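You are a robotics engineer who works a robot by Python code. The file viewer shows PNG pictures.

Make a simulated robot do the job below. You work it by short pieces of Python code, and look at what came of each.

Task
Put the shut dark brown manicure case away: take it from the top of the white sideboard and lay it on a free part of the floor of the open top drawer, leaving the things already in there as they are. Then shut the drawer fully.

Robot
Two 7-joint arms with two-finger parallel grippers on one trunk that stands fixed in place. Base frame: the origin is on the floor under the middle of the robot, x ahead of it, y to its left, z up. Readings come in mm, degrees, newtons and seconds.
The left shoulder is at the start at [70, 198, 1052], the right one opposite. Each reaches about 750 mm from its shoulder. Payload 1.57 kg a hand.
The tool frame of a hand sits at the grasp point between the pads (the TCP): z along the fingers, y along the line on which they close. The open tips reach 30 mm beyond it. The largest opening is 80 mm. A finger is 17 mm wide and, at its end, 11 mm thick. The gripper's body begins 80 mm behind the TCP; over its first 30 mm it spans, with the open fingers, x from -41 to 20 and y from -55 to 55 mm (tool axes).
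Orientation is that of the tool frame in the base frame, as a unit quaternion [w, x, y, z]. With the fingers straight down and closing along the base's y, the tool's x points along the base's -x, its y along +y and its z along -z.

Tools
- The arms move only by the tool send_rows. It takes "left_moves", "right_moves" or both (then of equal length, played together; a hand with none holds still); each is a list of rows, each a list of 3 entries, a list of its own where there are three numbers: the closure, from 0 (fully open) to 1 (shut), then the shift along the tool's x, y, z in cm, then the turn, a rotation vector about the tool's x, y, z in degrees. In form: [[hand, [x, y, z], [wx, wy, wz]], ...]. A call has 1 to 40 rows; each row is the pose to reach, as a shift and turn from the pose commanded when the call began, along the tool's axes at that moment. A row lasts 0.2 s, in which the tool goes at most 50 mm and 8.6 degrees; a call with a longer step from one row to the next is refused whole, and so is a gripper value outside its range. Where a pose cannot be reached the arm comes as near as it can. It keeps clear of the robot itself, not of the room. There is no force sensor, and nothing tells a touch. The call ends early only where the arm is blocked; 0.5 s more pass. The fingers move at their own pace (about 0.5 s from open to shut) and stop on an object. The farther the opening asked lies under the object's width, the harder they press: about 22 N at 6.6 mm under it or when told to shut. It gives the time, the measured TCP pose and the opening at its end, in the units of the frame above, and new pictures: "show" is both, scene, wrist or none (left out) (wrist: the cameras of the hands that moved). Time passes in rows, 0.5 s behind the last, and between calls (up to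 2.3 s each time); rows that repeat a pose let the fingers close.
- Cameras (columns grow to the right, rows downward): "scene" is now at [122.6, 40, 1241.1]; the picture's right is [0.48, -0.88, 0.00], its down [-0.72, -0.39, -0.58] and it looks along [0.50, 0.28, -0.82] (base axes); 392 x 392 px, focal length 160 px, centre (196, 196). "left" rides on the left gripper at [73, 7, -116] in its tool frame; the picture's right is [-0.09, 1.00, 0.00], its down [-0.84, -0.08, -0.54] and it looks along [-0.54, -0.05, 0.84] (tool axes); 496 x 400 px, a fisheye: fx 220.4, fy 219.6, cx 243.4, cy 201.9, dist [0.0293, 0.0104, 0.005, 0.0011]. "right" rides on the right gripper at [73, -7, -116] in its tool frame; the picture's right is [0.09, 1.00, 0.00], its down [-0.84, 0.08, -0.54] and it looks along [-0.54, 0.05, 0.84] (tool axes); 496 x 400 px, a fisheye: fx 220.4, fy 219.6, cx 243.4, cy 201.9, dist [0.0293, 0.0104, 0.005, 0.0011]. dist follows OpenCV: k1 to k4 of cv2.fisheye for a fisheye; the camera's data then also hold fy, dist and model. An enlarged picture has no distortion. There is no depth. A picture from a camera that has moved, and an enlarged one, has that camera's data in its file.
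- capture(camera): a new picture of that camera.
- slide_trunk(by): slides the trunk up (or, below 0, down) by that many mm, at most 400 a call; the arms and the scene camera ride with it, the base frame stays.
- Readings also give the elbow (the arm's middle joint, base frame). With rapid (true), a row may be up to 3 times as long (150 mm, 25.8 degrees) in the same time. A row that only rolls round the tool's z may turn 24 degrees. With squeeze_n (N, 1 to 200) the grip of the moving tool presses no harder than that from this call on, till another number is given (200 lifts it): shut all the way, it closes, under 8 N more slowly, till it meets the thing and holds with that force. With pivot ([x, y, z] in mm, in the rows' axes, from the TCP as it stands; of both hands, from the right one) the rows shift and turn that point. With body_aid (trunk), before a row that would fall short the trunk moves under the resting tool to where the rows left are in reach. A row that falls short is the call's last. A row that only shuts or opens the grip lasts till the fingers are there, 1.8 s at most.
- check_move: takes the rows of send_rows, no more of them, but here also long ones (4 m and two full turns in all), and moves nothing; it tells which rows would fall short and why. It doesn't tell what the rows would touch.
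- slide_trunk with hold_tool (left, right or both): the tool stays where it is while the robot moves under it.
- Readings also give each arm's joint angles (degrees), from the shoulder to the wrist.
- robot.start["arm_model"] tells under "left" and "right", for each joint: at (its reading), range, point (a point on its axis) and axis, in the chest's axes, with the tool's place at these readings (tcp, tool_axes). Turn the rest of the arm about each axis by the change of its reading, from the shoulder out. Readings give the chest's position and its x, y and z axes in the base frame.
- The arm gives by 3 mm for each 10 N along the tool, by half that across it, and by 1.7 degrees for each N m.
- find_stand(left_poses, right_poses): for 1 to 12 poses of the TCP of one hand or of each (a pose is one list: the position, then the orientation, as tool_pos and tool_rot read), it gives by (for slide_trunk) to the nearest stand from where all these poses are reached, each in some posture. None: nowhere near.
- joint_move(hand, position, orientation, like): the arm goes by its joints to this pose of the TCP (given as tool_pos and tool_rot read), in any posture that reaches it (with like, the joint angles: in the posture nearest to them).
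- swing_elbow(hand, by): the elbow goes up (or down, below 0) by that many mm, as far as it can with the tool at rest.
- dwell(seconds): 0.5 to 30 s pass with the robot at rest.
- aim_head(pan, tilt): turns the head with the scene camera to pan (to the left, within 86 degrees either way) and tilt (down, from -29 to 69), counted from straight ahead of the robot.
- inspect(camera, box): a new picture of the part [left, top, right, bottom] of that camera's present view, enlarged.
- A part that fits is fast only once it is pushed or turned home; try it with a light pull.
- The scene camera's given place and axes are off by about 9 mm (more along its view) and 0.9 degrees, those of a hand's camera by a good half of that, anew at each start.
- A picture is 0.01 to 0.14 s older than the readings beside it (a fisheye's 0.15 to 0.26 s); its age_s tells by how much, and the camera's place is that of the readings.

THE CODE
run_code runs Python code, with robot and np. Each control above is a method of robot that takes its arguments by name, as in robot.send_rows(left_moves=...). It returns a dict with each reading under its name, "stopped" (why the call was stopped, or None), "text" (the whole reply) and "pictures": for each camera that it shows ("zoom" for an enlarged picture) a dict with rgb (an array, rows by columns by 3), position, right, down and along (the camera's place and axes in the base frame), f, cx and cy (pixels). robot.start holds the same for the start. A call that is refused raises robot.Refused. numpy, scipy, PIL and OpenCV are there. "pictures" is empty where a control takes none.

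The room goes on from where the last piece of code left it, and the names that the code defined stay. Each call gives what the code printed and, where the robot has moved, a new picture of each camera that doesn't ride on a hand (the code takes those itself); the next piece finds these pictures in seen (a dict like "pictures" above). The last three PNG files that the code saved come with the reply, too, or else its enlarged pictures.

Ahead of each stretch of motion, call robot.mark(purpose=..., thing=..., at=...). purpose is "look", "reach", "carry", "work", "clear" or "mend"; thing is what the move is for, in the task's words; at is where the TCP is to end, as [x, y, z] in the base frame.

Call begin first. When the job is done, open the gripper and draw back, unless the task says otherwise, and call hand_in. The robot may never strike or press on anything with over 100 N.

Request:
begin()

```text
The code runs in /workdir/runs/start0.
t: 0.0
left_tool_pos: [180.5, 517.2, 1043.7]
left_tool_rot: [-0.001, 0.0, 1.0, 0.0]
left_grip_width: 79.9
left_joint angles: [131.2, 1.7, 67.9, 108.3, 45.0, 92.5, 60.5]
left_elbow: [251.0, 230.7, 1225.5]
right_tool_pos: [388.6, 37.1, 1104.6]
right_tool_rot: [0.0, -0.001, 1.0, -0.001]
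right_grip_width: 79.9
right_joint angles: [121.4, 6.0, -81.8, 57.5, -67.7, 115.2, -121.1]
right_elbow: [284.7, -195.4, 1186.7]
trunk travel left (down, up): [-625.0, 315.0]
chest position: [2.7, 0.6, 1051.8]
chest axes: [[1.0, 0.0, -0.0022], [0.0, 1.0, -0.0012], [0.0022, 0.0012, 1.0]]
head pan, tilt: [28.8, 54.7]
at 0 s; pictures: scene
```

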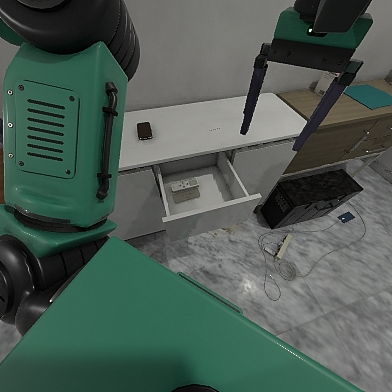

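```python
import numpy as np, cv2
from PIL import Image
print(robot.start.keys())
print(robot.start['text'] if 'text' in robot.start else '')
print(robot.start['arm_model'])
p=robot.start['pictures']['scene']
print({k:v for k,v in p.items() if k!='rgb'})
r=robot.inspect(camera='scene', box=[110,90,290,270]); z1=r['pictures']['zoom']; print({k:v for k,v in z1.items() if k!='rgb'}, z1['rgb'].shape)
Image.fromarray(z1['rgb']).save('z1.png')
L=robot.capture(camera='left')['pictures']['left']; R=robot.capture(camera='right')['pictures']['right']
print({k:v for k,v in L.items() if k!='rgb'})
print({k:v for k,v in R.items() if k!='rgb'})
Image.fromarray(L['rgb']).resize((992,800),Image.LANCZOS).save('L.png');Image.fromarray(R['rgb']).resize((992,800),Image.LANCZOS).save('R.png')
```

```text
dict_keys(['stopped', 'text', 't', 'left_tool_pos', 'left_tool_rot', 'left_grip_width', 'left_joint angles', 'left_elbow', 'right_tool_pos', 'right_tool_rot', 'right_grip_width', 'right_joint angles', 'right_elbow', 'trunk travel left (down, up)', 'chest position', 'chest axes', 'head pan, tilt', 'pictures', 'arm_model'])
t: 0.0
left_tool_pos: [180.5, 517.2, 1043.7]
left_tool_rot: [-0.001, 0.0, 1.0, 0.0]
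left_grip_width: 79.9
left_joint angles: [131.2, 1.7, 67.9, 108.3, 45.0, 92.5, 60.5]
left_elbow: [251.0, 230.7, 1225.5]
right_tool_pos: [388.6, 37.1, 1104.6]
right_tool_rot: [0.0, -0.001, 1.0, -0.001]
right_grip_width: 79.9
right_joint angles: [121.4, 6.0, -81.8, 57.5, -67.7, 115.2, -121.1]
right_elbow: [284.7, -195.4, 1186.7]
trunk travel left (down, up): [-625.0, 315.0]
chest position: [2.7, 0.6, 1051.8]
chest axes: [[1.0, 0.0, -0.0022], [0.0, 1.0, -0.0012], [0.0022, 0.0012, 1.0]]
head pan, tilt: [28.8, 54.7]
{'left': {'at': [131.15, 1.74, 67.94, 108.35, 44.99, 92.5, 60.5], 'range': [[-66.0, 170.0], [-23.0, 147.0], [-147.0, 147.0], [2.0, 144.0], [-164.0, 164.0], [-115.0, 115.0], [-172.0, 172.0]], 'point': [[67.7, 132.2, 0.6], [67.7, 197.1, 0.7], [124.0, 199.3, 50.1], [247.9, 230.2, 172.8], [220.5, 318.4, 196.5], [175.2, 515.3, 205.2], [175.3, 515.4, 150.2]], 'axis': [[0.0, -1.0, -0.0012], [-0.6597, -0.0009, 0.7515], [-0.7512, -0.0296, -0.6594], [-0.6028, -0.3763, 0.7036], [0.4917, -0.8697, -0.0438], [-0.8706, -0.492, -0.0039], [-0.0033, -0.0021, 1.0]], 'slides': [False, False, False, False, False, False, False], 'tcp': [175.8, 515.7, -4.8], 'tool_axes': [[-1.0, 0.0004, -0.0033], [0.0004, 1.0, 0.0021], [0.0033, 0.0021, -1.0]]}, 'right': {'at': [121.42, 5.95, -81.84, 57.5, -67.74, 115.17, -121.14], 'range': [[-66.0, 170.0], [-23.0, 147.0], [-147.0, 147.0], [2.0, 144.0], [-164.0, 164.0], [-115.0, 115.0], [-172.0, 172.0]], 'point': [[67.7, -134.8, 0.3], [67.7, -199.7, 0.2], [131.2, -207.5, 39.2], [279.9, -198.4, 135.1], [342.1, -144.9, 183.7], [383.4, 34.9, 266.6], [383.6, 35.0, 211.6]], 'axis': [[0.0, -1.0, -0.0012], [0.5232, 0.0011, -0.8522], [0.8476, -0.1044, 0.5202], [-0.5304, -0.1423, 0.8357], [0.4666, 0.774, 0.428], [-0.856, 0.517, -0.0019], [0.0032, 0.0016, -1.0]],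 'slides': [False, False, False, False, False, False, False], 'tcp': [384.1, 35.2, 56.6], 'tool_axes': [[-1.0, -0.0001, -0.0032], [-0.0001, 1.0, 0.0016], [0.0032, 0.0016, -1.0]]}}
{'position': array([ 122.6,   40. , 1241.1]), 'right': array([ 0.4815, -0.8764,  0.    ]), 'down': array([-0.7165, -0.3937, -0.5758]), 'along': array([ 0.5047,  0.2772, -0.8176]), 'f': 160.3, 'cx': 196.0, 'cy': 196.0, 'age_s': 0.033}
{'position': array([ 122.6,   40. , 1241.1]), 'right': array([ 0.4815, -0.8764,  0.    ]), 'down': array([-0.7165, -0.3937, -0.5758]), 'along': array([ 0.5047,  0.2772, -0.8176]), 'f': 349.1, 'cx': 187.3, 'cy': 230.8, 'age_s': 0.033} (392, 392, 3)
{'position': array([ 106.6,  524.1, 1158.7]), 'right': array([ 0.0932,  0.9956, -0.0011]), 'down': array([ 0.8374, -0.0778,  0.5411]), 'along': array([ 0.5387, -0.0514, -0.8409]), 'f': 220.4, 'cx': 243.4, 'cy': 201.9, 'fy': 219.6, 'dist': array([0.0293, 0.0104, 0.005 , 0.0011]), 'model': 'fisheye', 'age_s': 0.174}
{'position': array([ 316.9,   32.4, 1222.7]), 'right': array([-9.440e-02,  9.955e-01, -3.000e-04]), 'down': array([0.837 , 0.0796, 0.5413]), 'along': array([ 0.539 ,  0.0509, -0.8408]), 'f': 220.4, 'cx': 243.4, 'cy': 201.9, 'fy': 219.6, 'dist': array([0.0293, 0.0104, 0.005 , 0.0011]), 'model': 'fisheye', 'age_s': 0.179}
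at 0 s; pictures: z1.png, L.png, R.png
```

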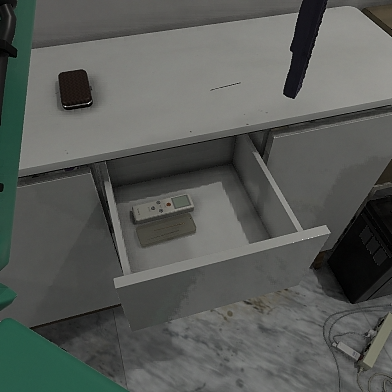

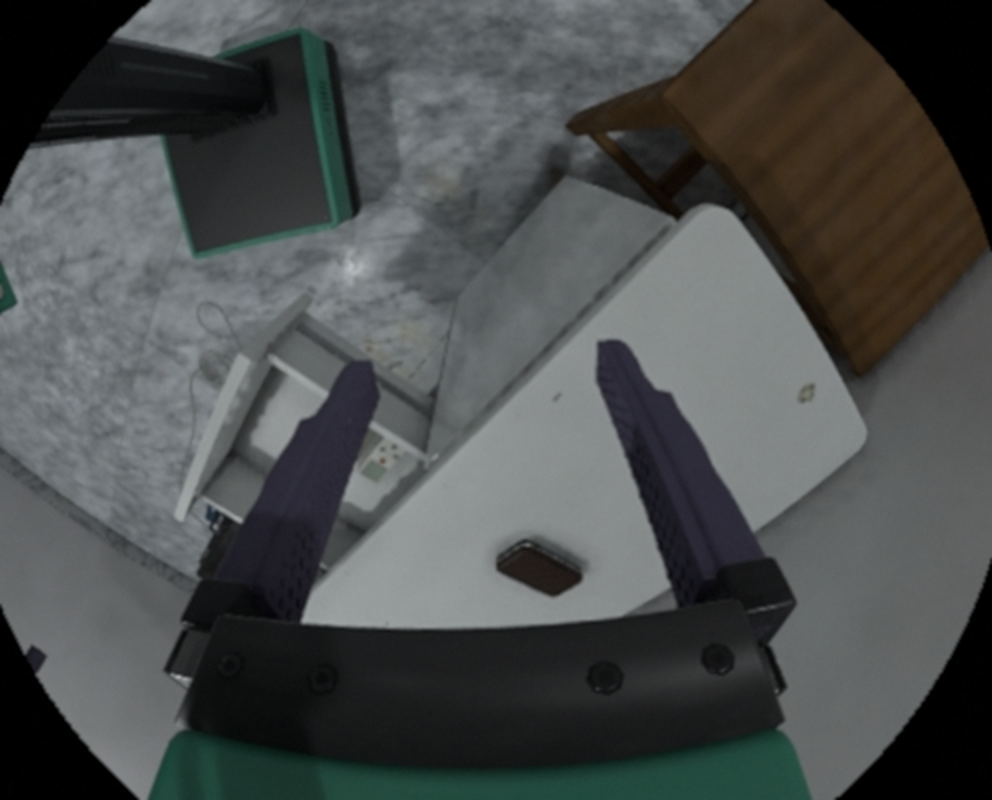

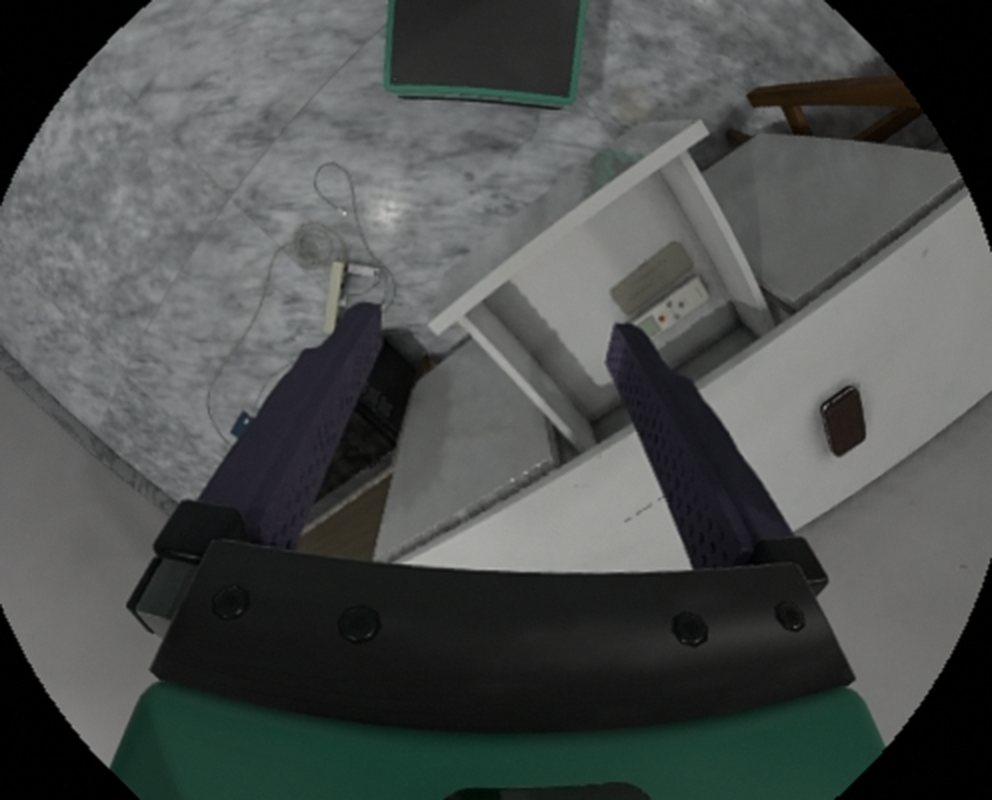

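```python
def meta(p): return {k:v for k,v in p.items() if k!='rgb'}
def ray(p,u,v):
    if p.get('model')=='fisheye':
        K=np.array([[p['f'],0,p['cx']],[0,p['fy'],p['cy']],[0,0,1.]])
        x,y=(u-p['cx'])/p['f'],(v-p['cy'])/p['fy']
        td=np.hypot(x,y); th=td; k=p['dist']
        for _ in range(30):
            f=th*(1+k[0]*th**2+k[1]*th**4+k[2]*th**6+k[3]*th**8)-td
            df=1+3*k[0]*th**2+5*k[1]*th**4+7*k[2]*th**6+9*k[3]*th**8
            th-=f/df
        d=np.array([np.sin(th)*x/max(td,1e-9),np.sin(th)*y/max(td,1e-9),np.cos(th)])
    else:
        d=np.array([(u-p['cx'])/p['f'],(v-p['cy'])/p.get('fy',p['f']),1.])
    w=d[0]*np.array(p['right'])+d[1]*np.array(p['down'])+d[2]*np.array(p['along'])
    return np.array(p['position'],float), w/np.linalg.norm(w)
def proj(p,X):
    X=np.asarray(X,float)-p['position']
    x,y,z=X@p['right'],X@p['down'],X@p['along']
    if p.get('model')=='fisheye':
        r=np.hypot(x,y); th=np.arctan2(r,z); k=p['dist']
        td=th*(1+k[0]*th**2+k[1]*th**4+k[2]*th**6+k[3]*th**8)
        return np.array([p['cx']+p['f']*td*x/r,p['cy']+p['fy']*td*y/r])
    return np.array([p['cx']+p['f']*x/z,p['cy']+p.get('fy',p['f'])*y/z])
def tri(obs):
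    A=np.zeros((3,3));b=np.zeros(3);rs=[ray(*o) for o in obs]
    for o,d in rs:
        M=np.eye(3)-np.outer(d,d);A+=M;b+=M@o
    X=np.linalg.solve(A,b)
    return X,[round(float(np.linalg.norm(np.cross(X-o,d))),1) for o,d in rs]
def onz(p,u,v,z):
    o,d=ray(p,u,v); return o+d*(z-o[2])/d[2]
def save(p,name,s=2):
    im=Image.fromarray(p['rgb']); im.resize((im.width*s,im.height*s),Image.BICUBIC).save(name)
def zoom(cam,box): return robot.inspect(camera=cam,box=box)['pictures']['zoom']
cS=zoom('scene',[112,98,177,163]); cL=zoom('left',[230,245,310,325]); cR=zoom('right',[382,170,462,250])
for n,c in (('cS',cS),('cL',cL),('cR',cR)):
    print(meta(c),c['rgb'].shape); save(c,n+'.png')
```

```text
{'position': array([ 122.6,   40. , 1241.1]), 'right': array([ 0.4815, -0.8764,  0.    ]), 'down': array([-0.7165, -0.3937, -0.5758]), 'along': array([ 0.5047,  0.2772, -0.8176]), 'f': 966.7, 'cx': 506.6, 'cy': 591.0, 'age_s': 0.033} (392, 392, 3)
{'position': array([ 106.6,  524.1, 1158.7]), 'right': array([ 0.0932,  0.9956, -0.0011]), 'down': array([ 0.8374, -0.0778,  0.5411]), 'along': array([ 0.5387, -0.0514, -0.8409]), 'f': 1125.7, 'cx': 91.9, 'cy': -224.0, 'age_s': 0.174} (496, 496, 3)
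{'position': array([ 316.9,   32.4, 1222.7]), 'right': array([-9.440e-02,  9.955e-01, -3.000e-04]), 'down': array([0.837 , 0.0796, 0.5413]), 'along': array([ 0.539 ,  0.0509, -0.8408]), 'f': 685.8, 'cx': -490.8, 'cy': 210.3, 'age_s': 0.179} (496, 496, 3)
at 0 s; pictures: cS.png, cL.png, cR.png
```

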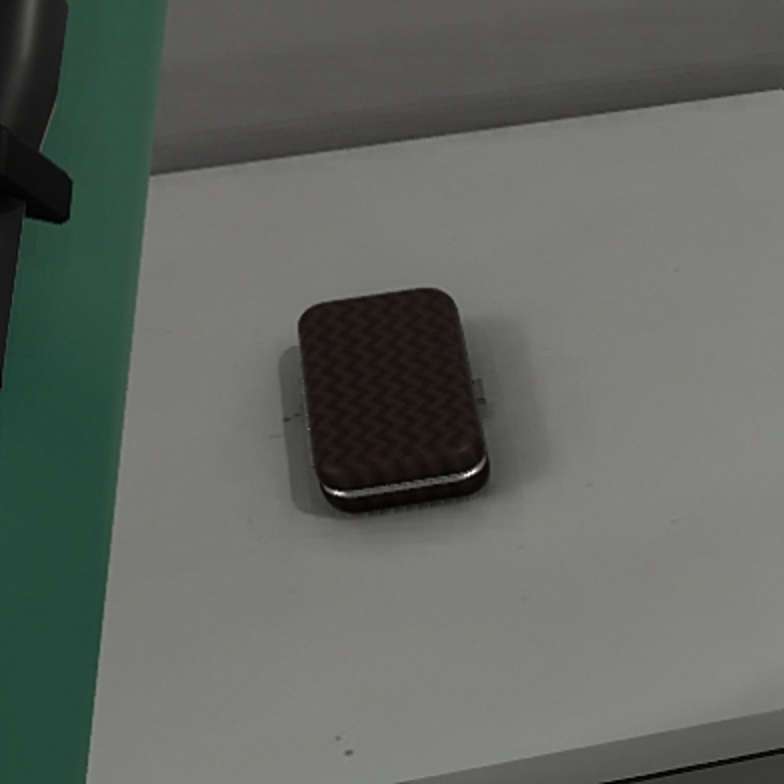

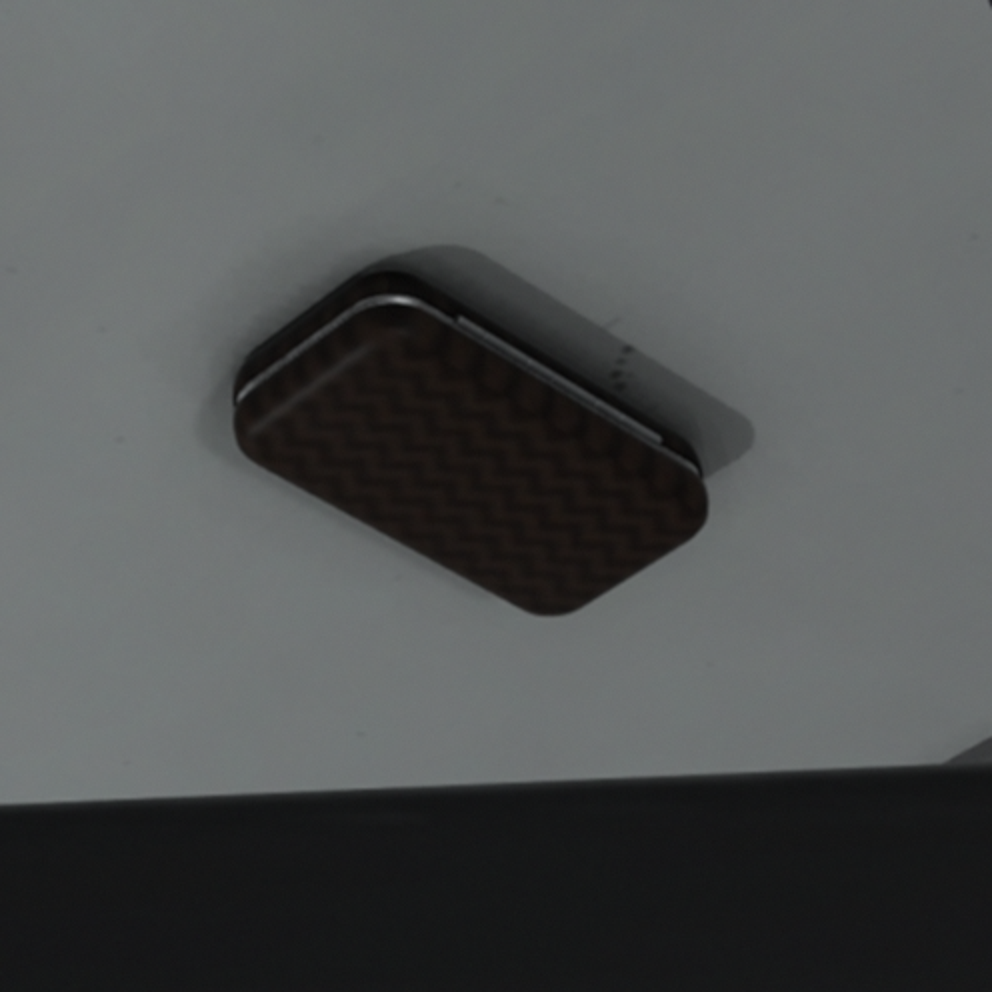

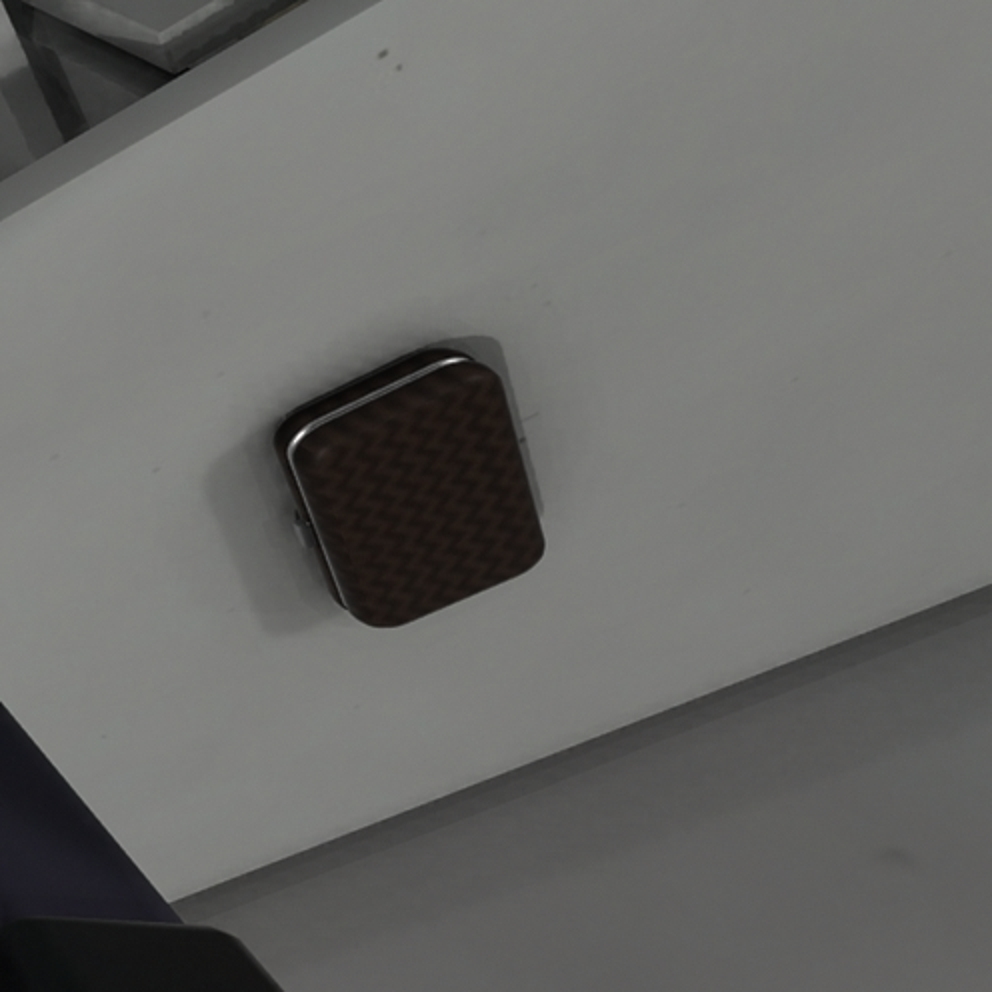

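```python
def h(p,U,V): return (p,U/2,V/2)
print('dot',tri([h(cS,349,752),h(cR,383,54)]),tri([h(cS,338,738),h(cR,399,67)]))
print('mark',tri([h(cS,287,419),h(cL,628,348),h(cR,522,439)]))
print('mark SL',tri([h(cS,287,419),h(cL,628,348)]))
print('mark LR',tri([h(cL,628,348),h(cR,522,439)]))
print('mark SR',tri([h(cS,287,419),h(cR,522,439)]))
dS=zoom('scene',[145,135,270,260]); dR=zoom('right',[205,50,405,250]); dL=zoom('left',[75,135,235,295])
for n,c in (('dS',dS),('dL',dL),('dR',dR)):
    print(meta(c),c['rgb'].shape); save(c,n+'.png')
```

```text
dot (array([398.48013534, 408.33478859, 859.52262654]), [0.1, 0.1]) (array([401.4141815 , 414.7817898 , 859.64883493]), [0.1, 0.1])
mark (array([540.09023628, 579.68310236, 825.85114571]), [9.7, 4.8, 9.5])
mark SL (array([557.10393778, 586.22925955, 816.83827873]), [1.0, 1.0])
mark LR (array([533.51720914, 581.48571616, 827.48231564]), [5.1, 5.1])
mark SR (array([509.51035629, 525.54784322, 863.89554337]), [0.7, 0.7])
{'position': array([ 122.6,   40. , 1241.1]), 'right': array([ 0.4815, -0.8764,  0.    ]), 'down': array([-0.7165, -0.3937, -0.5758]), 'along': array([ 0.5047,  0.2772, -0.8176]), 'f': 502.7, 'cx': 159.9, 'cy': 191.3, 'age_s': 0.033} (392, 392, 3)
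{'position': array([ 106.6,  524.1, 1158.7]), 'right': array([ 0.0932,  0.9956, -0.0011]), 'down': array([ 0.8374, -0.0778,  0.5411]), 'along': array([ 0.5387, -0.0514, -0.8409]), 'f': 518.5, 'cx': 515.5, 'cy': 204.2, 'age_s': 0.174} (496, 496, 3)
{'position': array([ 316.9,   32.4, 1222.7]), 'right': array([-9.440e-02,  9.955e-01, -3.000e-04]), 'down': array([0.837 , 0.0796, 0.5413]), 'along': array([ 0.539 ,  0.0509, -0.8408]), 'f': 392.7, 'cx': 80.9, 'cy': 391.2, 'age_s': 0.179} (496, 496, 3)
at 0 s; pictures: dS.png, dL.png, dR.png
```

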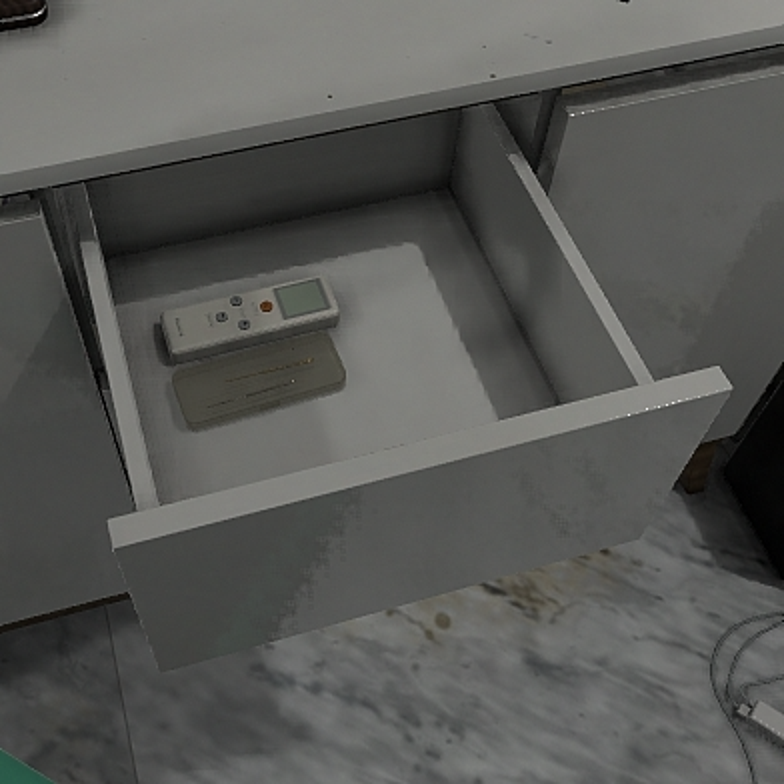

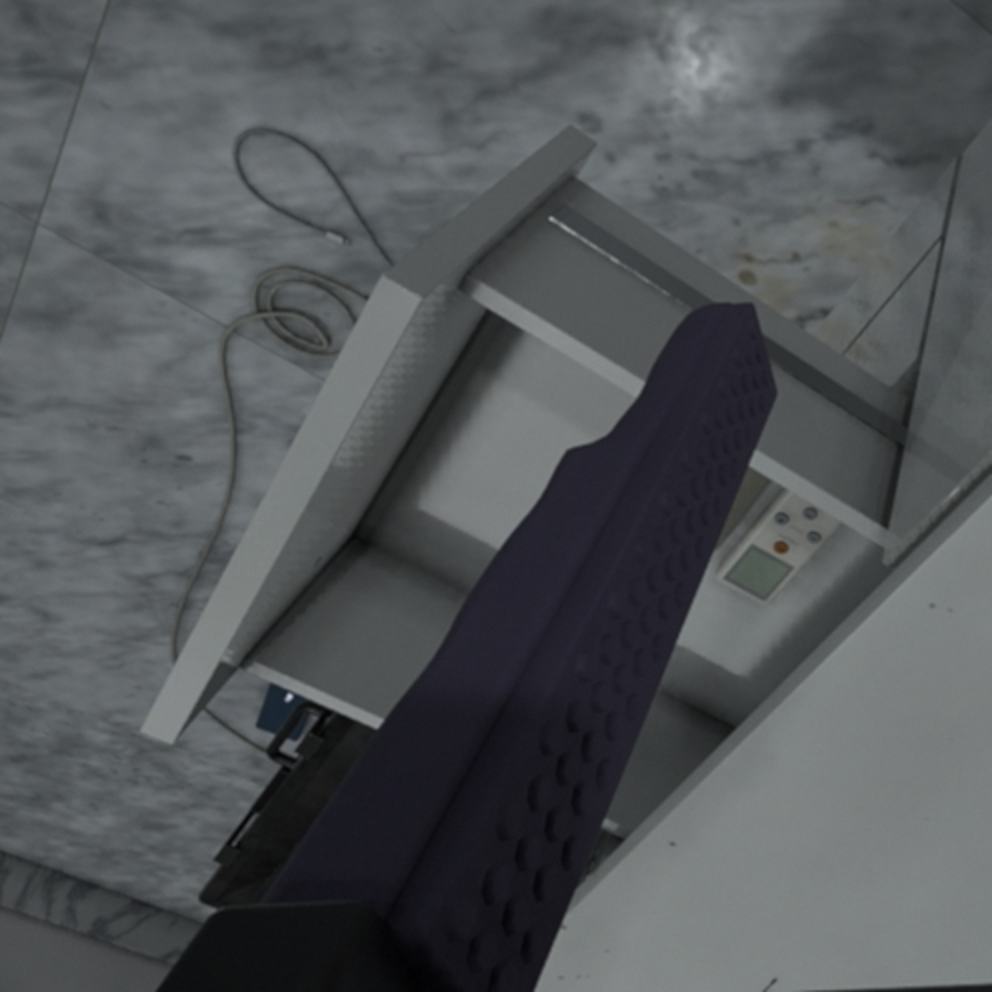

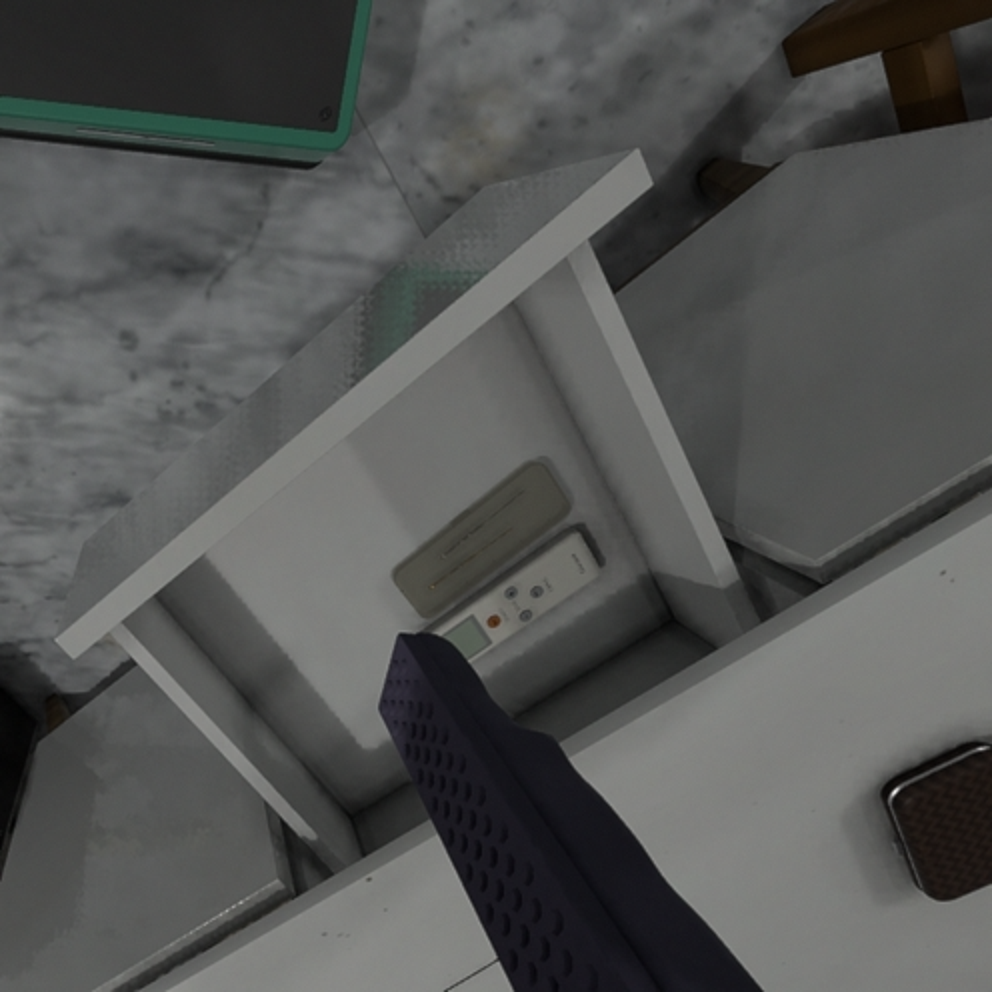

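```python
from scipy.optimize import least_squares
from scipy.spatial.transform import Rotation as Rot
for c in (cS,dS): c['cam']='S'
for c in (cL,dL): c['cam']='L'
for c in (cR,dR): c['cam']='R'
obs={
'FLo':[h(dS,113,549),h(dL,384,277),h(dR,638,149)],
'FLi':[h(dS,108,521),h(dL,422,297),h(dR,653,182)],
'FRo':[h(dS,733,390),h(dL,139,733),h(dR,55,638)],
'FRi':[h(dS,720,366),h(dL,171,745),h(dR,73,659)],
'BLo':[h(dS,161,672),h(dL,571,124),h(dR,487,185)],
'BRo':[h(dS,641,539),h(dR,81,547)],
'orange':[h(dS,266,307),h(dL,780,547),h(dR,494,621)],
'dotA':[h(dS,330,96),h(dL,672,844)],
'dotB':[h(dS,492,76),h(dR,369,880)],
'dot1':[h(cS,349,752),h(cR,383,54),h(dL,932,606)],
'dot2':[h(cS,338,738),h(cR,399,67),h(dL,950,609)],
'mark':[h(cS,287,419),h(cL,628,348),h(cR,522,439)],
'flBR':[h(dS,449,187),h(dR,353,815)],
'stain':[h(dS,442,621),h(dL,747,275),h(dR,128,341)],
}
for k,o in obs.items(): print(k,np.round(tri(o)[0]),tri(o)[1])
def corr(p,c):
    B=np.array([p['right'],p['down'],p['along']]).T
    U,_,Vt=np.linalg.svd(B);B=U@Vt
    q=dict(p); q['position']=np.array(p['position'])+B@c[:3]
    B2=B@Rot.from_rotvec(np.radians(c[3:])).as_matrix()
    q['right'],q['down'],q['along']=B2.T
    return q
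groups=[['FLo','FLi','FRo','FRi'],['dotA','dotB','dot1','dot2','mark'],['BLo','BRo']]
fixz={'stain':0}
def BA(obs,groups,fixz,extra=None):
    names=list(obs); X0=np.array([tri(obs[k])[0] for k in names])
    sig=np.array([[4.5,4.5,7,.52,.52,.52],[3,3,3.5,.3,.3,.3],[3,3,3.5,.3,.3,.3]])
    def un(x): return dict(zip('SLR',x[:18].reshape(3,6))),dict(zip(names,x[18:].reshape(-1,3)))
    def res(x):
        C,P=un(x); r=list((x[:18].reshape(3,6)/sig).ravel())
        for k in names:
            for p,u,v in obs[k]:
                r+=list((proj(corr(p,C[p['cam']]),P[k])-[u,v])/0.8)
        for g in groups:
            z=np.array([P[k][2] for k in g]); r+=list((z-z.mean())/0.5)
        for k,z in fixz.items(): r.append((P[k][2]-z)/0.5)
        if extra: r+=list(extra(C,P))
        return np.array(r)
    s=least_squares(res,np.r_[np.zeros(18),X0.ravel()],loss='soft_l1',x_scale='jac')
    C,P=un(s.x); cov=np.linalg.inv(s.jac.T@s.jac); sd=np.sqrt(np.diag(cov))[18:].reshape(-1,3)
    for k in C: print(k,np.round(C[k],2))
    for i,k in enumerate(names):
        print(k,np.round(P[k],1),np.round(sd[i],1),[np.round(proj(corr(p,C[p['cam']]),P[k])-[u,v],1).tolist() for p,u,v in obs[k]])
    return C,P
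def ex(C,P): return list((P['FLo']-P['BLo'])[:2]/0.7)+list((P['FRo']-P['BRo'])[:2]/0.7)
C,P=BA(obs,groups,fixz,ex)
```

```text
FLo [261. 240. 778.] [7.6, 6.2, 11.2]
FLi [271. 252. 778.] [8.5, 5.9, 11.4]
FRo [513. -10. 776.] [3.5, 5.0, 8.3]
FRi [526.   1. 775.] [3.9, 4.3, 8.0]
BLo [260. 243. 583.] [10.9, 6.7, 14.1]
BRo [494.  -8. 626.] [4.5, 4.5]
orange [528. 316. 639.] [7.6, 5.0, 10.3]
dotA [584. 286. 818.] [0.5, 0.5]
dotB [619. 191. 845.] [1.0, 1.0]
dot1 [416. 447. 824.] [8.7, 9.7, 5.0]
dot2 [420. 454. 823.] [9.0, 9.6, 4.8]
mark [540. 580. 826.] [9.7, 4.8, 9.5]
flBR [681. 229. 683.] [1.3, 1.3]
stain [464. 111. 280.] [50.5, 113.1, 139.8]
S [ -1.9   -1.69 -14.36  -0.93   0.18  -0.35]
L [-0.06 -3.52 -0.71  0.27 -0.18 -0.19]
R [-1.1   1.76  8.33 -0.64 -0.21  0.27]
FLo [261.3 239.5 768.4] [3.4 2.5 3.8] [[0.1, -0.6], [0.1, -0.8], [0.2, -0.1]]
FLi [272.3 251.1 768.5] [3.4 2.4 3.8] [[-0.2, 0.3], [-0.0, 0.1], [-0.1, 0.2]]
FRo [519.3 -17.  768.4] [4.1 3.5 3.8] [[0.1, -0.2], [0.1, -0.4], [-0.5, 0.7]]
FRi [531.5  -5.3 768.4] [4.1 3.4 3.8] [[-0.3, 0.3], [-0.1, 0.2], [-0.1, 0.2]]
BLo [261.  240.  567.7] [3.6 2.7 4.9] [[-0.5, 0.1], [-0.4, 0.6], [-0.8, 0.2]]
BRo [519.6 -17.3 567.8] [4.2 3.6 4.9] [[-0.1, -0.2], [0.4, -2.1]]
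orange [534.  314.2 626.5] [4.3 3.1 4.6] [[0.2, -0.2], [0.2, 0.2], [-0.0, -0.5]]
dotA [579.7 284.8 814.7] [4.2 3.  3.8] [[-0.1, 0.2], [-0.0, 0.3]]
dotB [651.9 200.  814.7] [4.6 3.2 3.8] [[0.5, -0.3], [0.3, -0.4]]
dot1 [420.4 448.8 814.8] [3.6 2.8 3.7] [[0.3, 0.1], [0.2, 0.0], [0.1, -0.1]]
dot2 [423.8 456.3 814.6] [3.6 2.8 3.8] [[0.1, 0.2], [0.3, -0.0], [-0.1, 0.5]]
mark [547.5 585.  815. ] [4.3 3.5 3.8] [[-0.3, -0.2], [0.1, -0.3], [-0.4, 0.1]]
flBR [741.2 249.4 611.3] [11.6  5.5 13.3] [[-0.5, -0.4], [-0.7, -0.2]]
stain [612.2 121.5   0. ] [5.9 4.7 0.5] [[0.6, 1.5], [0.0, -0.3], [38.4, 79.8]]
at 0 s; pictures: none, as the robot has not moved
```

```python
obs['stain']=obs['stain'][:2]
C,P=BA(obs,groups,fixz,ex)
eS=zoom('scene',[160,150,240,230]); eS['cam']='S'
eR=zoom('right',[290,90,390,190]); eR['cam']='R'
eR2=zoom('right',[215,130,315,230]); eR2['cam']='R'
for n,c in (('eS',eS),('eR',eR),('eR2',eR2)): save(c,n+'.png')
```

```text
S [ -2.16  -0.63 -14.53  -0.87   0.22  -0.32]
L [-0.04 -5.02 -0.58  0.13 -0.12 -0.16]
R [-1.09  3.16  8.09 -0.51 -0.28  0.25]
FLo [261.3 239.7 767.3] [3.8 2.5 3.6] [[-0.0, -0.5], [0.1, -0.7], [0.1, -0.1]]
FLi [272.3 251.3 767.4] [3.7 2.5 3.6] [[-0.4, 0.3], [0.0, 0.1], [-0.2, 0.2]]
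FRo [519.9 -17.7 767.3] [4.3 3.5 3.6] [[0.2, -0.3], [-0.0, -0.4], [-0.3, 0.6]]
FRi [532.2  -5.9 767.3] [4.3 3.4 3.6] [[-0.2, 0.2], [-0.1, 0.3], [0.0, 0.1]]
BLo [261.  240.2 566.5] [3.9 2.7 4.6] [[-0.7, 0.2], [-0.7, 0.3], [-0.6, 0.7]]
BRo [520.2 -17.9 566.6] [4.4 3.5 4.7] [[0.1, -0.2], [0.7, -1.9]]
orange [534.8 314.3 625.2] [4.6 3.1 4.4] [[0.2, -0.1], [0.1, 0.0], [0.0, -0.2]]
dotA [580.5 284.7 813.9] [4.5 3.  3.7] [[-0.1, 0.2], [0.0, 0.2]]
dotB [652.8 199.8 813.9] [4.8 3.2 3.7] [[0.5, -0.3], [0.3, -0.4]]
dot1 [420.9 449.2 813.9] [4.  2.8 3.7] [[0.2, 0.1], [0.1, -0.1], [0.2, 0.1]]
dot2 [424.3 456.7 813.8] [4.  2.8 3.7] [[0.1, 0.2], [0.2, -0.1], [0.0, 0.7]]
mark [548.5 585.6 814.1] [4.6 3.4 3.8] [[-0.2, -0.0], [-0.0, -0.4], [-0.2, 0.5]]
flBR [739.9 248.2 612.8] [11.3  5.3 12.6] [[-0.4, -0.3], [-0.5, -0.2]]
stain [615.  123.4   0. ] [6.  4.6 0.5] [[0.2, 0.4], [0.4, 0.1]]
at 0 s; pictures: eS.png, eR.png, eR2.png
```

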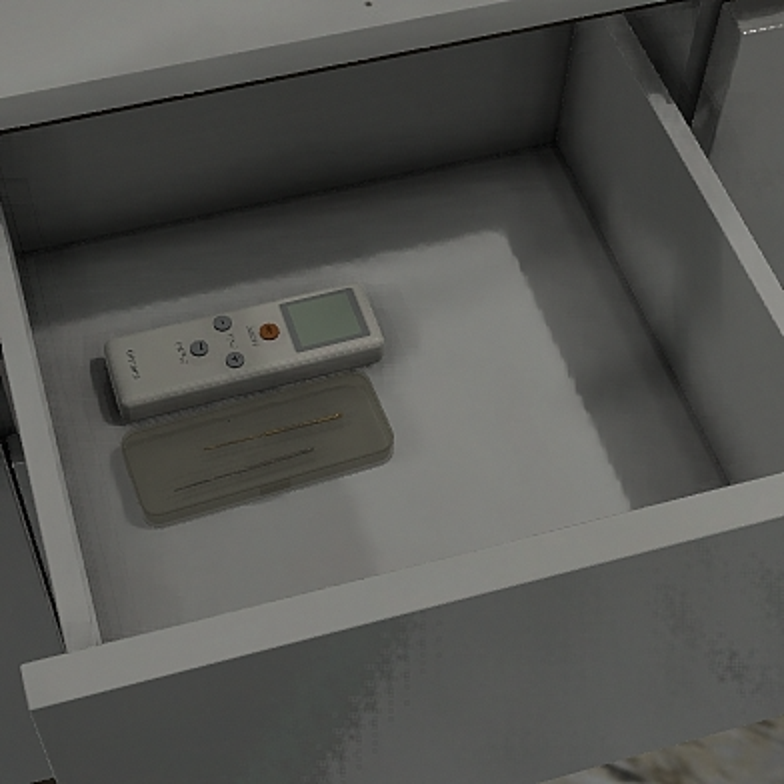

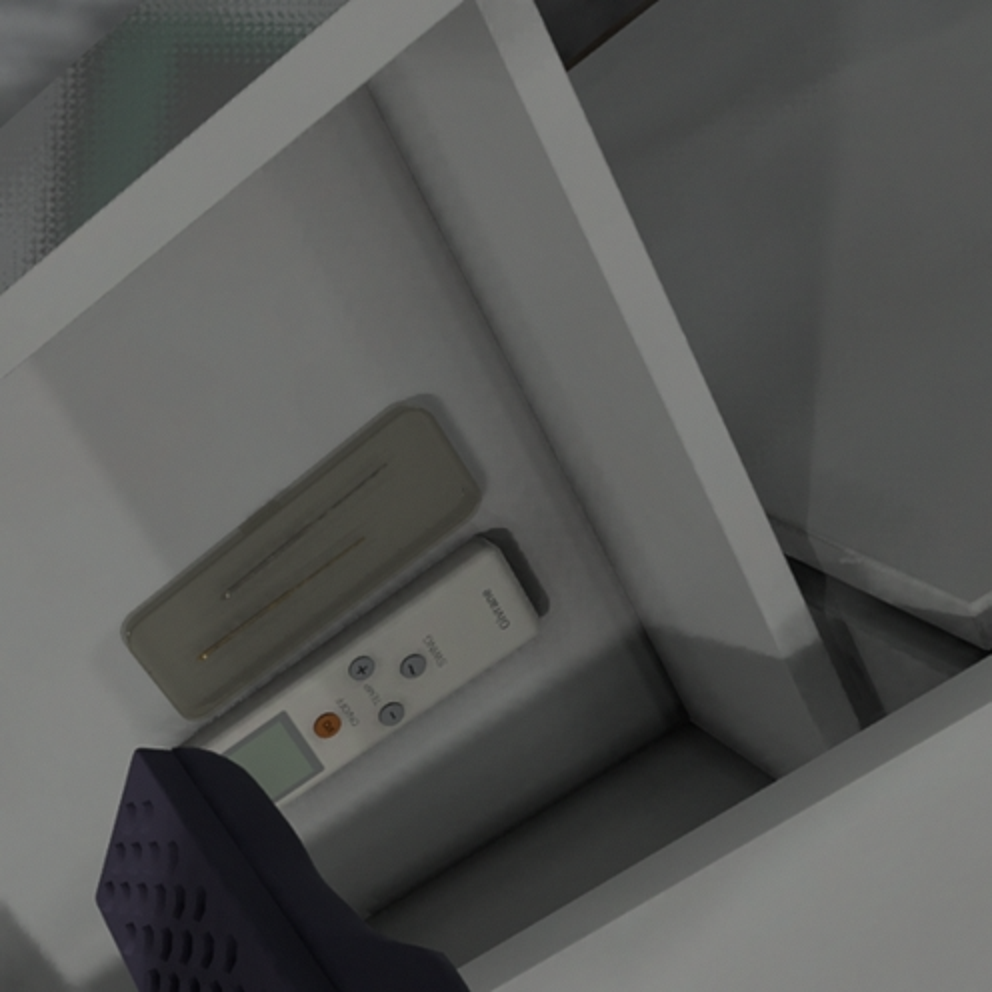

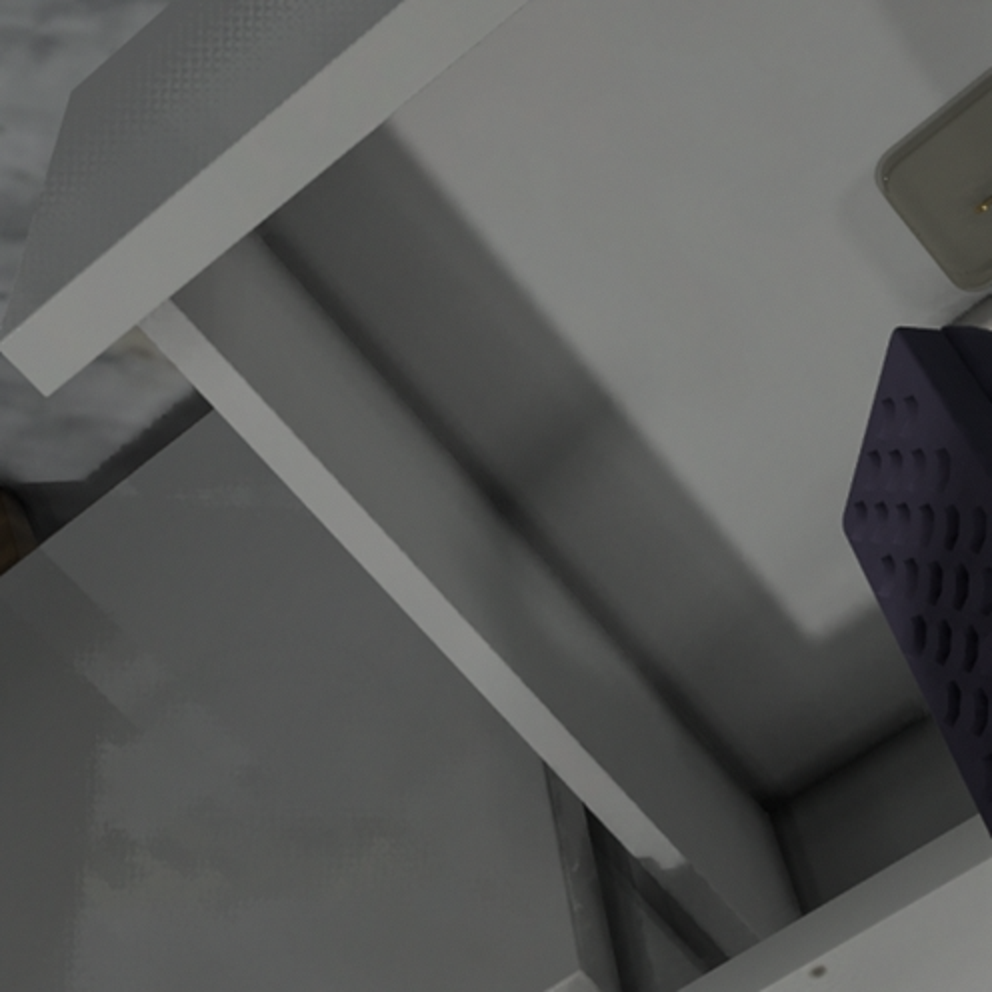

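```python
obs['orange']=[h(eS,269,331),h(eR,328,724),h(dL,780,547)]
obs['plus']=[h(eS,235,360),h(eR,361,668),h(dL,781,518)]
obs['swing']=[h(eS,199,348),h(eR,413,666),h(dL,811,512)]
obs['minus']=[h(eS,222,324),h(eR,392,713),h(dL,815,537)]
obs['gold']=[h(eS,339,416),h(eR,204,657)]
obs['flBR']=[h(eS,555,145),h(eR2,771,806)]
obs['BRo']=[h(dS,641,539),h(eR2,72,92)]
obs['FRi'].append(h(eR2,47,398)); obs['dotB'].append(h(eR2,818,971)); obs['dotA'].append(h(eS,368,4))
C,P=BA(obs,groups+[['plus','swing','minus','orange']],fixz,ex)
def cc(p): return corr(p,C[p['cam']])
eu=P['FRo']-P['FLo']+P['FRi']-P['FLi']; eu[2]=0; eu/=np.linalg.norm(eu); en=np.array([-eu[1],eu[0],0]); O=P['FLo']*[1,1,0]
print(eu,en,np.degrees(np.arctan2(en[1],en[0])))
def loc(X): X=np.asarray(X)-O; return np.round([X@eu,X@en,X[2]],1)
def wor(u,n,z): return O+u*eu+n*en+np.array([0,0,z])
def oz(p,U,V,z): return onz(cc(p),U/2,V/2,z)
for k in P: print(k,loc(P[k]))
for z in (600,605,610):
    print(z,'BR',loc(oz(eS,555,145,z)),loc(oz(eR2,771,806,z)),loc(oz(dL,738,727,z)),'BL',loc(oz(eR,689,721,z)),'FR',loc(oz(dL,358,538,z)),'right edge',loc(oz(eR2,260,233,z)),loc(oz(eS,728,483,z)),'left edge',loc(oz(eR,367,85,z)),'front edge',loc(oz(dL,487,312,z)))
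print('top front edge',[loc(oz(*a,814)) for a in ((dS,0,176),(dS,784,26),(dR,170,992),(dR,992,502),(dL,992,497),(dL,570,910))])
print('case S',[loc(oz(cS,U,V,834)) for U,V in ((298,308),(452,283),(486,460),(320,487))])
print('case R',[loc(oz(cR,U,V,834)) for U,V in ((548,565),(362,638),(290,440),(487,357))])
```

```text
S [ -2.08  -0.91 -14.67  -0.87   0.26  -0.31]
L [-0.35 -4.72 -0.62  0.12 -0.12 -0.17]
R [-0.75  3.05  7.04 -0.6  -0.39  0.24]
FLo [261.6 239.5 767.6] [3.6 2.4 3.5] [[-0.0, -0.5], [0.1, -0.8], [0.1, 0.0]]
FLi [272.6 251.  767.7] [3.6 2.4 3.5] [[-0.4, 0.3], [-0.0, 0.0], [-0.1, 0.3]]
FRo [520.2 -18.  767.6] [4.2 3.3 3.5] [[0.1, -0.3], [-0.1, -0.5], [0.0, 0.5]]
FRi [532.9  -6.1 767.5] [4.1 3.2 3.5] [[-0.2, -0.1], [0.0, 0.4], [0.4, 0.3], [-0.2, -0.2]]
BLo [261.4 239.9 566.3] [3.8 2.6 4.4] [[-0.6, 0.2], [-0.6, 0.2], [-0.5, 0.6]]
BRo [520.3 -18.  566.4] [4.3 3.4 4.4] [[-0.3, -0.1], [-0.1, -0.1]]
orange [536.  314.3 624.5] [4.3 3.  4. ] [[0.2, 0.5], [-0.0, 0.1], [0.5, -0.0]]
dotA [580.9 284.5 814.1] [4.2 2.9 3.6] [[-0.2, 0.3], [0.0, 0.1], [0.1, -0.1]]
dotB [653.5 199.  814. ] [4.5 3.  3.6] [[0.8, -0.3], [0.0, -0.6], [0.2, 0.0]]
dot1 [421.3 448.9 814.1] [3.9 2.8 3.6] [[0.2, 0.1], [0.0, -0.1], [0.2, 0.1]]
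dot2 [424.7 456.4 814. ] [3.9 2.8 3.6] [[0.1, 0.2], [0.1, -0.1], [0.0, 0.7]]
mark [549.1 585.4 814.2] [4.4 3.4 3.6] [[-0.2, -0.1], [-0.1, -0.4], [-0.2, 0.5]]
flBR [747.5 249.3 605.6] [7.1 4.1 7.6] [[-0.2, -0.1], [-0.1, -0.1]]
stain [615.7 122.9   0. ] [5.7 4.4 0.5] [[0.2, 0.3], [0.3, 0.1]]
plus [512.2 319.9 624.4] [4.2 2.9 4. ] [[0.4, 0.1], [0.2, -0.2], [0.2, 0.2]]
swing [509.7 339.9 624.3] [4.3 3.  4. ] [[0.2, 0.2], [0.3, -0.1], [-0.1, 0.6]]
minus [529.2 338.3 624.4] [4.3 3.  4. ] [[0.2, -0.3], [0.2, 0.0], [-0.3, -0.3]]
gold [519.5 264.8 605.2] [4.6 3.3 5.9] [[-0.3, -0.3], [-0.3, -0.1]]
[ 0.71000558 -0.70419605  0.        ] [0.70419605 0.71000558 0.        ] 45.23536896219523
FLo [  0.    0.  767.6]
FLi [-4.000e-01  1.590e+01  7.677e+02]
FRo [ 3.649e+02 -7.000e-01  7.676e+02]
FRi [365.6  16.6 767.5]
BLo [-4.000e-01  2.000e-01  5.663e+02]
BRo [365.   -0.6 566.4]
orange [142.1 246.4 624.5]
dotA [195.  256.8 814.1]
dotB [306.7 247.3 814. ]
dot1 [-34.1 261.2 814.1]
dot2 [-37.  268.9 814. ]
mark [-39.5 448.1 814.2]
flBR [338.1 349.2 605.6]
stain [333.5 166.6   0. ]
plus [121.3 233.6 624.4]
swing [105.4 246.  624.3]
minus [120.4 258.6 624.4]
gold [165.3 199.6 605.2]
600 BR [340.8 354.1 600. ] [339.4 353.4 600. ] [344.  326.9 600. ] BL [ 25.6 355.6 600. ] FR [344.5  22.6 600. ] right edge [341.3  64.  600. ] [341.2 109.8 600. ] left edge [ 24.4  62.9 600. ] front edge [119.3  18.3 600. ]
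605 BR [338.5 349.5 605. ] [338.2 349.7 605. ] [338.1 324.7 605. ] BL [ 26.9 351.9 605. ] FR [338.6  23.2 605. ] right edge [340.1  62.6 605. ] [338.9 107.1 605. ] left edge [ 25.7  61.5 605. ] front edge [115.4  18.9 605. ]
610 BR [336.2 344.9 610. ] [337. 346. 610.] [332.2 322.6 610. ] BL [ 28.2 348.2 610. ] FR [332.7  23.8 610. ] right edge [338.9  61.3 610. ] [336.6 104.3 610. ] left edge [ 27.   60.2 610. ] front edge [111.5  19.6 610. ]
top front edge [array([-20.6, 242.1, 814. ]), array([523. , 240.9, 814. ]), array([479.5, 246.1, 814. ]), array([-60.8, 237.2, 814. ]), array([-99.2, 243.7, 814. ]), array([286.9, 242.1, 814. ])]
case S [array([-26.4, 486.1, 834. ]), array([ 31.5, 487.3, 834. ]), array([ 29.2, 373.4, 834. ]), array([-28. , 373.8, 834. ])]
case R [array([-25.4, 489.5, 834. ]), array([ 33.7, 485.6, 834. ]), array([ 31.2, 371. , 834. ]), array([-25.8, 376.5, 834. ])]
at 0 s; pictures: none, as the robot has not moved
```

```python
from scipy.spatial.transform import Slerp
def q2R(q): return Rot.from_quat([q[1],q[2],q[3],q[0]])
def R2q(R): q=R.as_quat(); return [float(q[3]),float(q[0]),float(q[1]),float(q[2])]
ez=np.array([0,0,1.])
def ori(tilt,yaw=0):
    t=np.radians(tilt); n=Rot.from_euler('z',yaw,degrees=True).apply(en)
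    z=np.sin(t)*n-np.cos(t)*ez; x=-np.cos(t)*n-np.sin(t)*ez
    return Rot.from_matrix(np.array([x,np.cross(z,x),z]).T)
st=robot.start
cmd={s:(np.array(st[s+'_tool_pos'],float),q2R(st[s+'_tool_rot'])) for s in ('left','right')}
def rows_of(side,poses,grips,base=None):
    p0,R0=base or cmd[side]
    if np.isscalar(grips): grips=[grips]*len(poses)
    return [[float(g),(R0.inv().apply(p-p0)/10).tolist(),np.degrees((R0.inv()*R).as_rotvec()).tolist()] for (p,R),g in zip(poses,grips)]
Rg=ori(20)
G=wor(2,402,848); pre=G-70*Rg.apply([0,0,1])
way=[(pre,Rg),(G,Rg),(wor(2,390,890),Rg),(wor(150,200,890),Rg),(wor(250,130,850),Rg),(wor(250,170,730),Rg),(wor(250,185,638),Rg),(wor(250,170,730),Rg),(wor(220,110,830),Rg),(wor(150,-60,830),ori(35,-20)),(wor(150,-60,745),ori(45,-20)),(wor(150,225,745),ori(45,-20))]
r=robot.check_move(left_moves=rows_of('left',way,0)); print(r['text'])
r=robot.find_stand(left_poses=[list(map(float,p))+R2q(R) for p,R in way]); print(r['text'])
hS=zoom('scene',[232,0,392,160]); save(hS,'hS.png')
```

```text
left hand would fall short: row 4, 5, 6, 7, 8, 9, 10, 11, 12 (row 4: the arm would meet the robot's body; short by 96.0 mm and 0.0 degrees; another posture of the arm reaches the last pose; with body_aid the robot looks for a place from which the rows are in reach)
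by: 0.0
at 0 s; pictures: scene, hS.png
```

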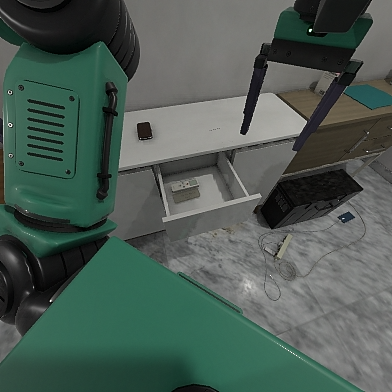

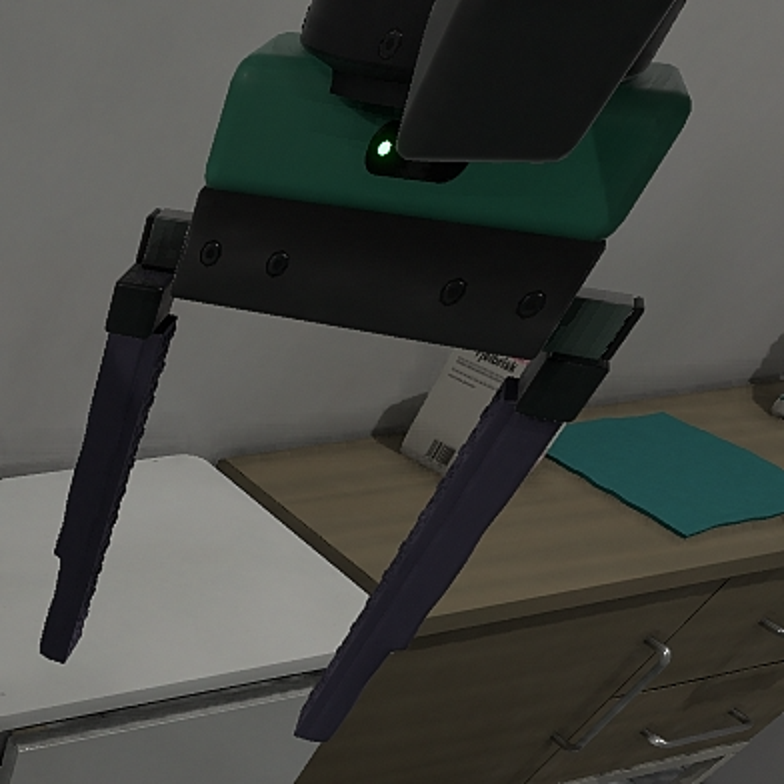

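```python
Rp=ori(60)
def tip2tcp(tip,R): return tip-30*R.apply([0,0,1])
pp=tip2tcp(wor(190,-40,735),Rp); pe=tip2tcp(wor(190,250,735),Rp)
lw=way[:9]+[(wor(60,150,950),Rg)]*3
rw=[(pp,Rp)]*10+[(pe,Rp),(tip2tcp(wor(190,150,735),Rp),Rp)]
r=robot.check_move(left_moves=rows_of('left',lw,0),right_moves=rows_of('right',rw,1)); print(r['text']); print(r.keys())
r=robot.check_move(right_moves=rows_of('right',[(pp,Rp),(pe,Rp)],1)); print(r['text'])
aside=(np.array([380,-200,1050.]),cmd['right'][1])
r=robot.check_move(left_moves=rows_of('left',way,0),right_moves=rows_of('right',[aside]*len(way),0)); print(r['text'])
```

```text
left hand would fall short: row 4, 5, 6, 7, 8, 9, 10, 11, 12 (row 4: the arm would meet the robot's body; short by 93.0 mm and 0.0 degrees; another posture of the arm reaches the last pose; with body_aid the robot looks for a place from which the rows are in reach)
right hand would fall short: row 1, 11 (row 1: joint 5 at its end (1 is at the shoulder); short by 35.0 mm and 7.0 degrees; another posture of the arm reaches the last pose; with body_aid the robot looks for a place from which the rows are in reach)
dict_keys(['stopped', 'text', 'left hand would fall short', 'right hand would fall short', 'pictures'])
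right hand would fall short: row 1, 2 (row 1: joint 5 at its end (1 is at the shoulder); short by 35.0 mm and 7.0 degrees; another posture of the arm reaches the last pose; with body_aid the robot looks for a place from which the rows are in reach)
left hand would fall short: row 4, 5, 6, 7, 8, 9, 10, 11, 12 (row 4: the arm would meet the robot's body; short by 96.0 mm and 0.0 degrees; another posture of the arm reaches the last pose; with body_aid the robot looks for a place from which the rows are in reach)
at 0 s; pictures: scene
```

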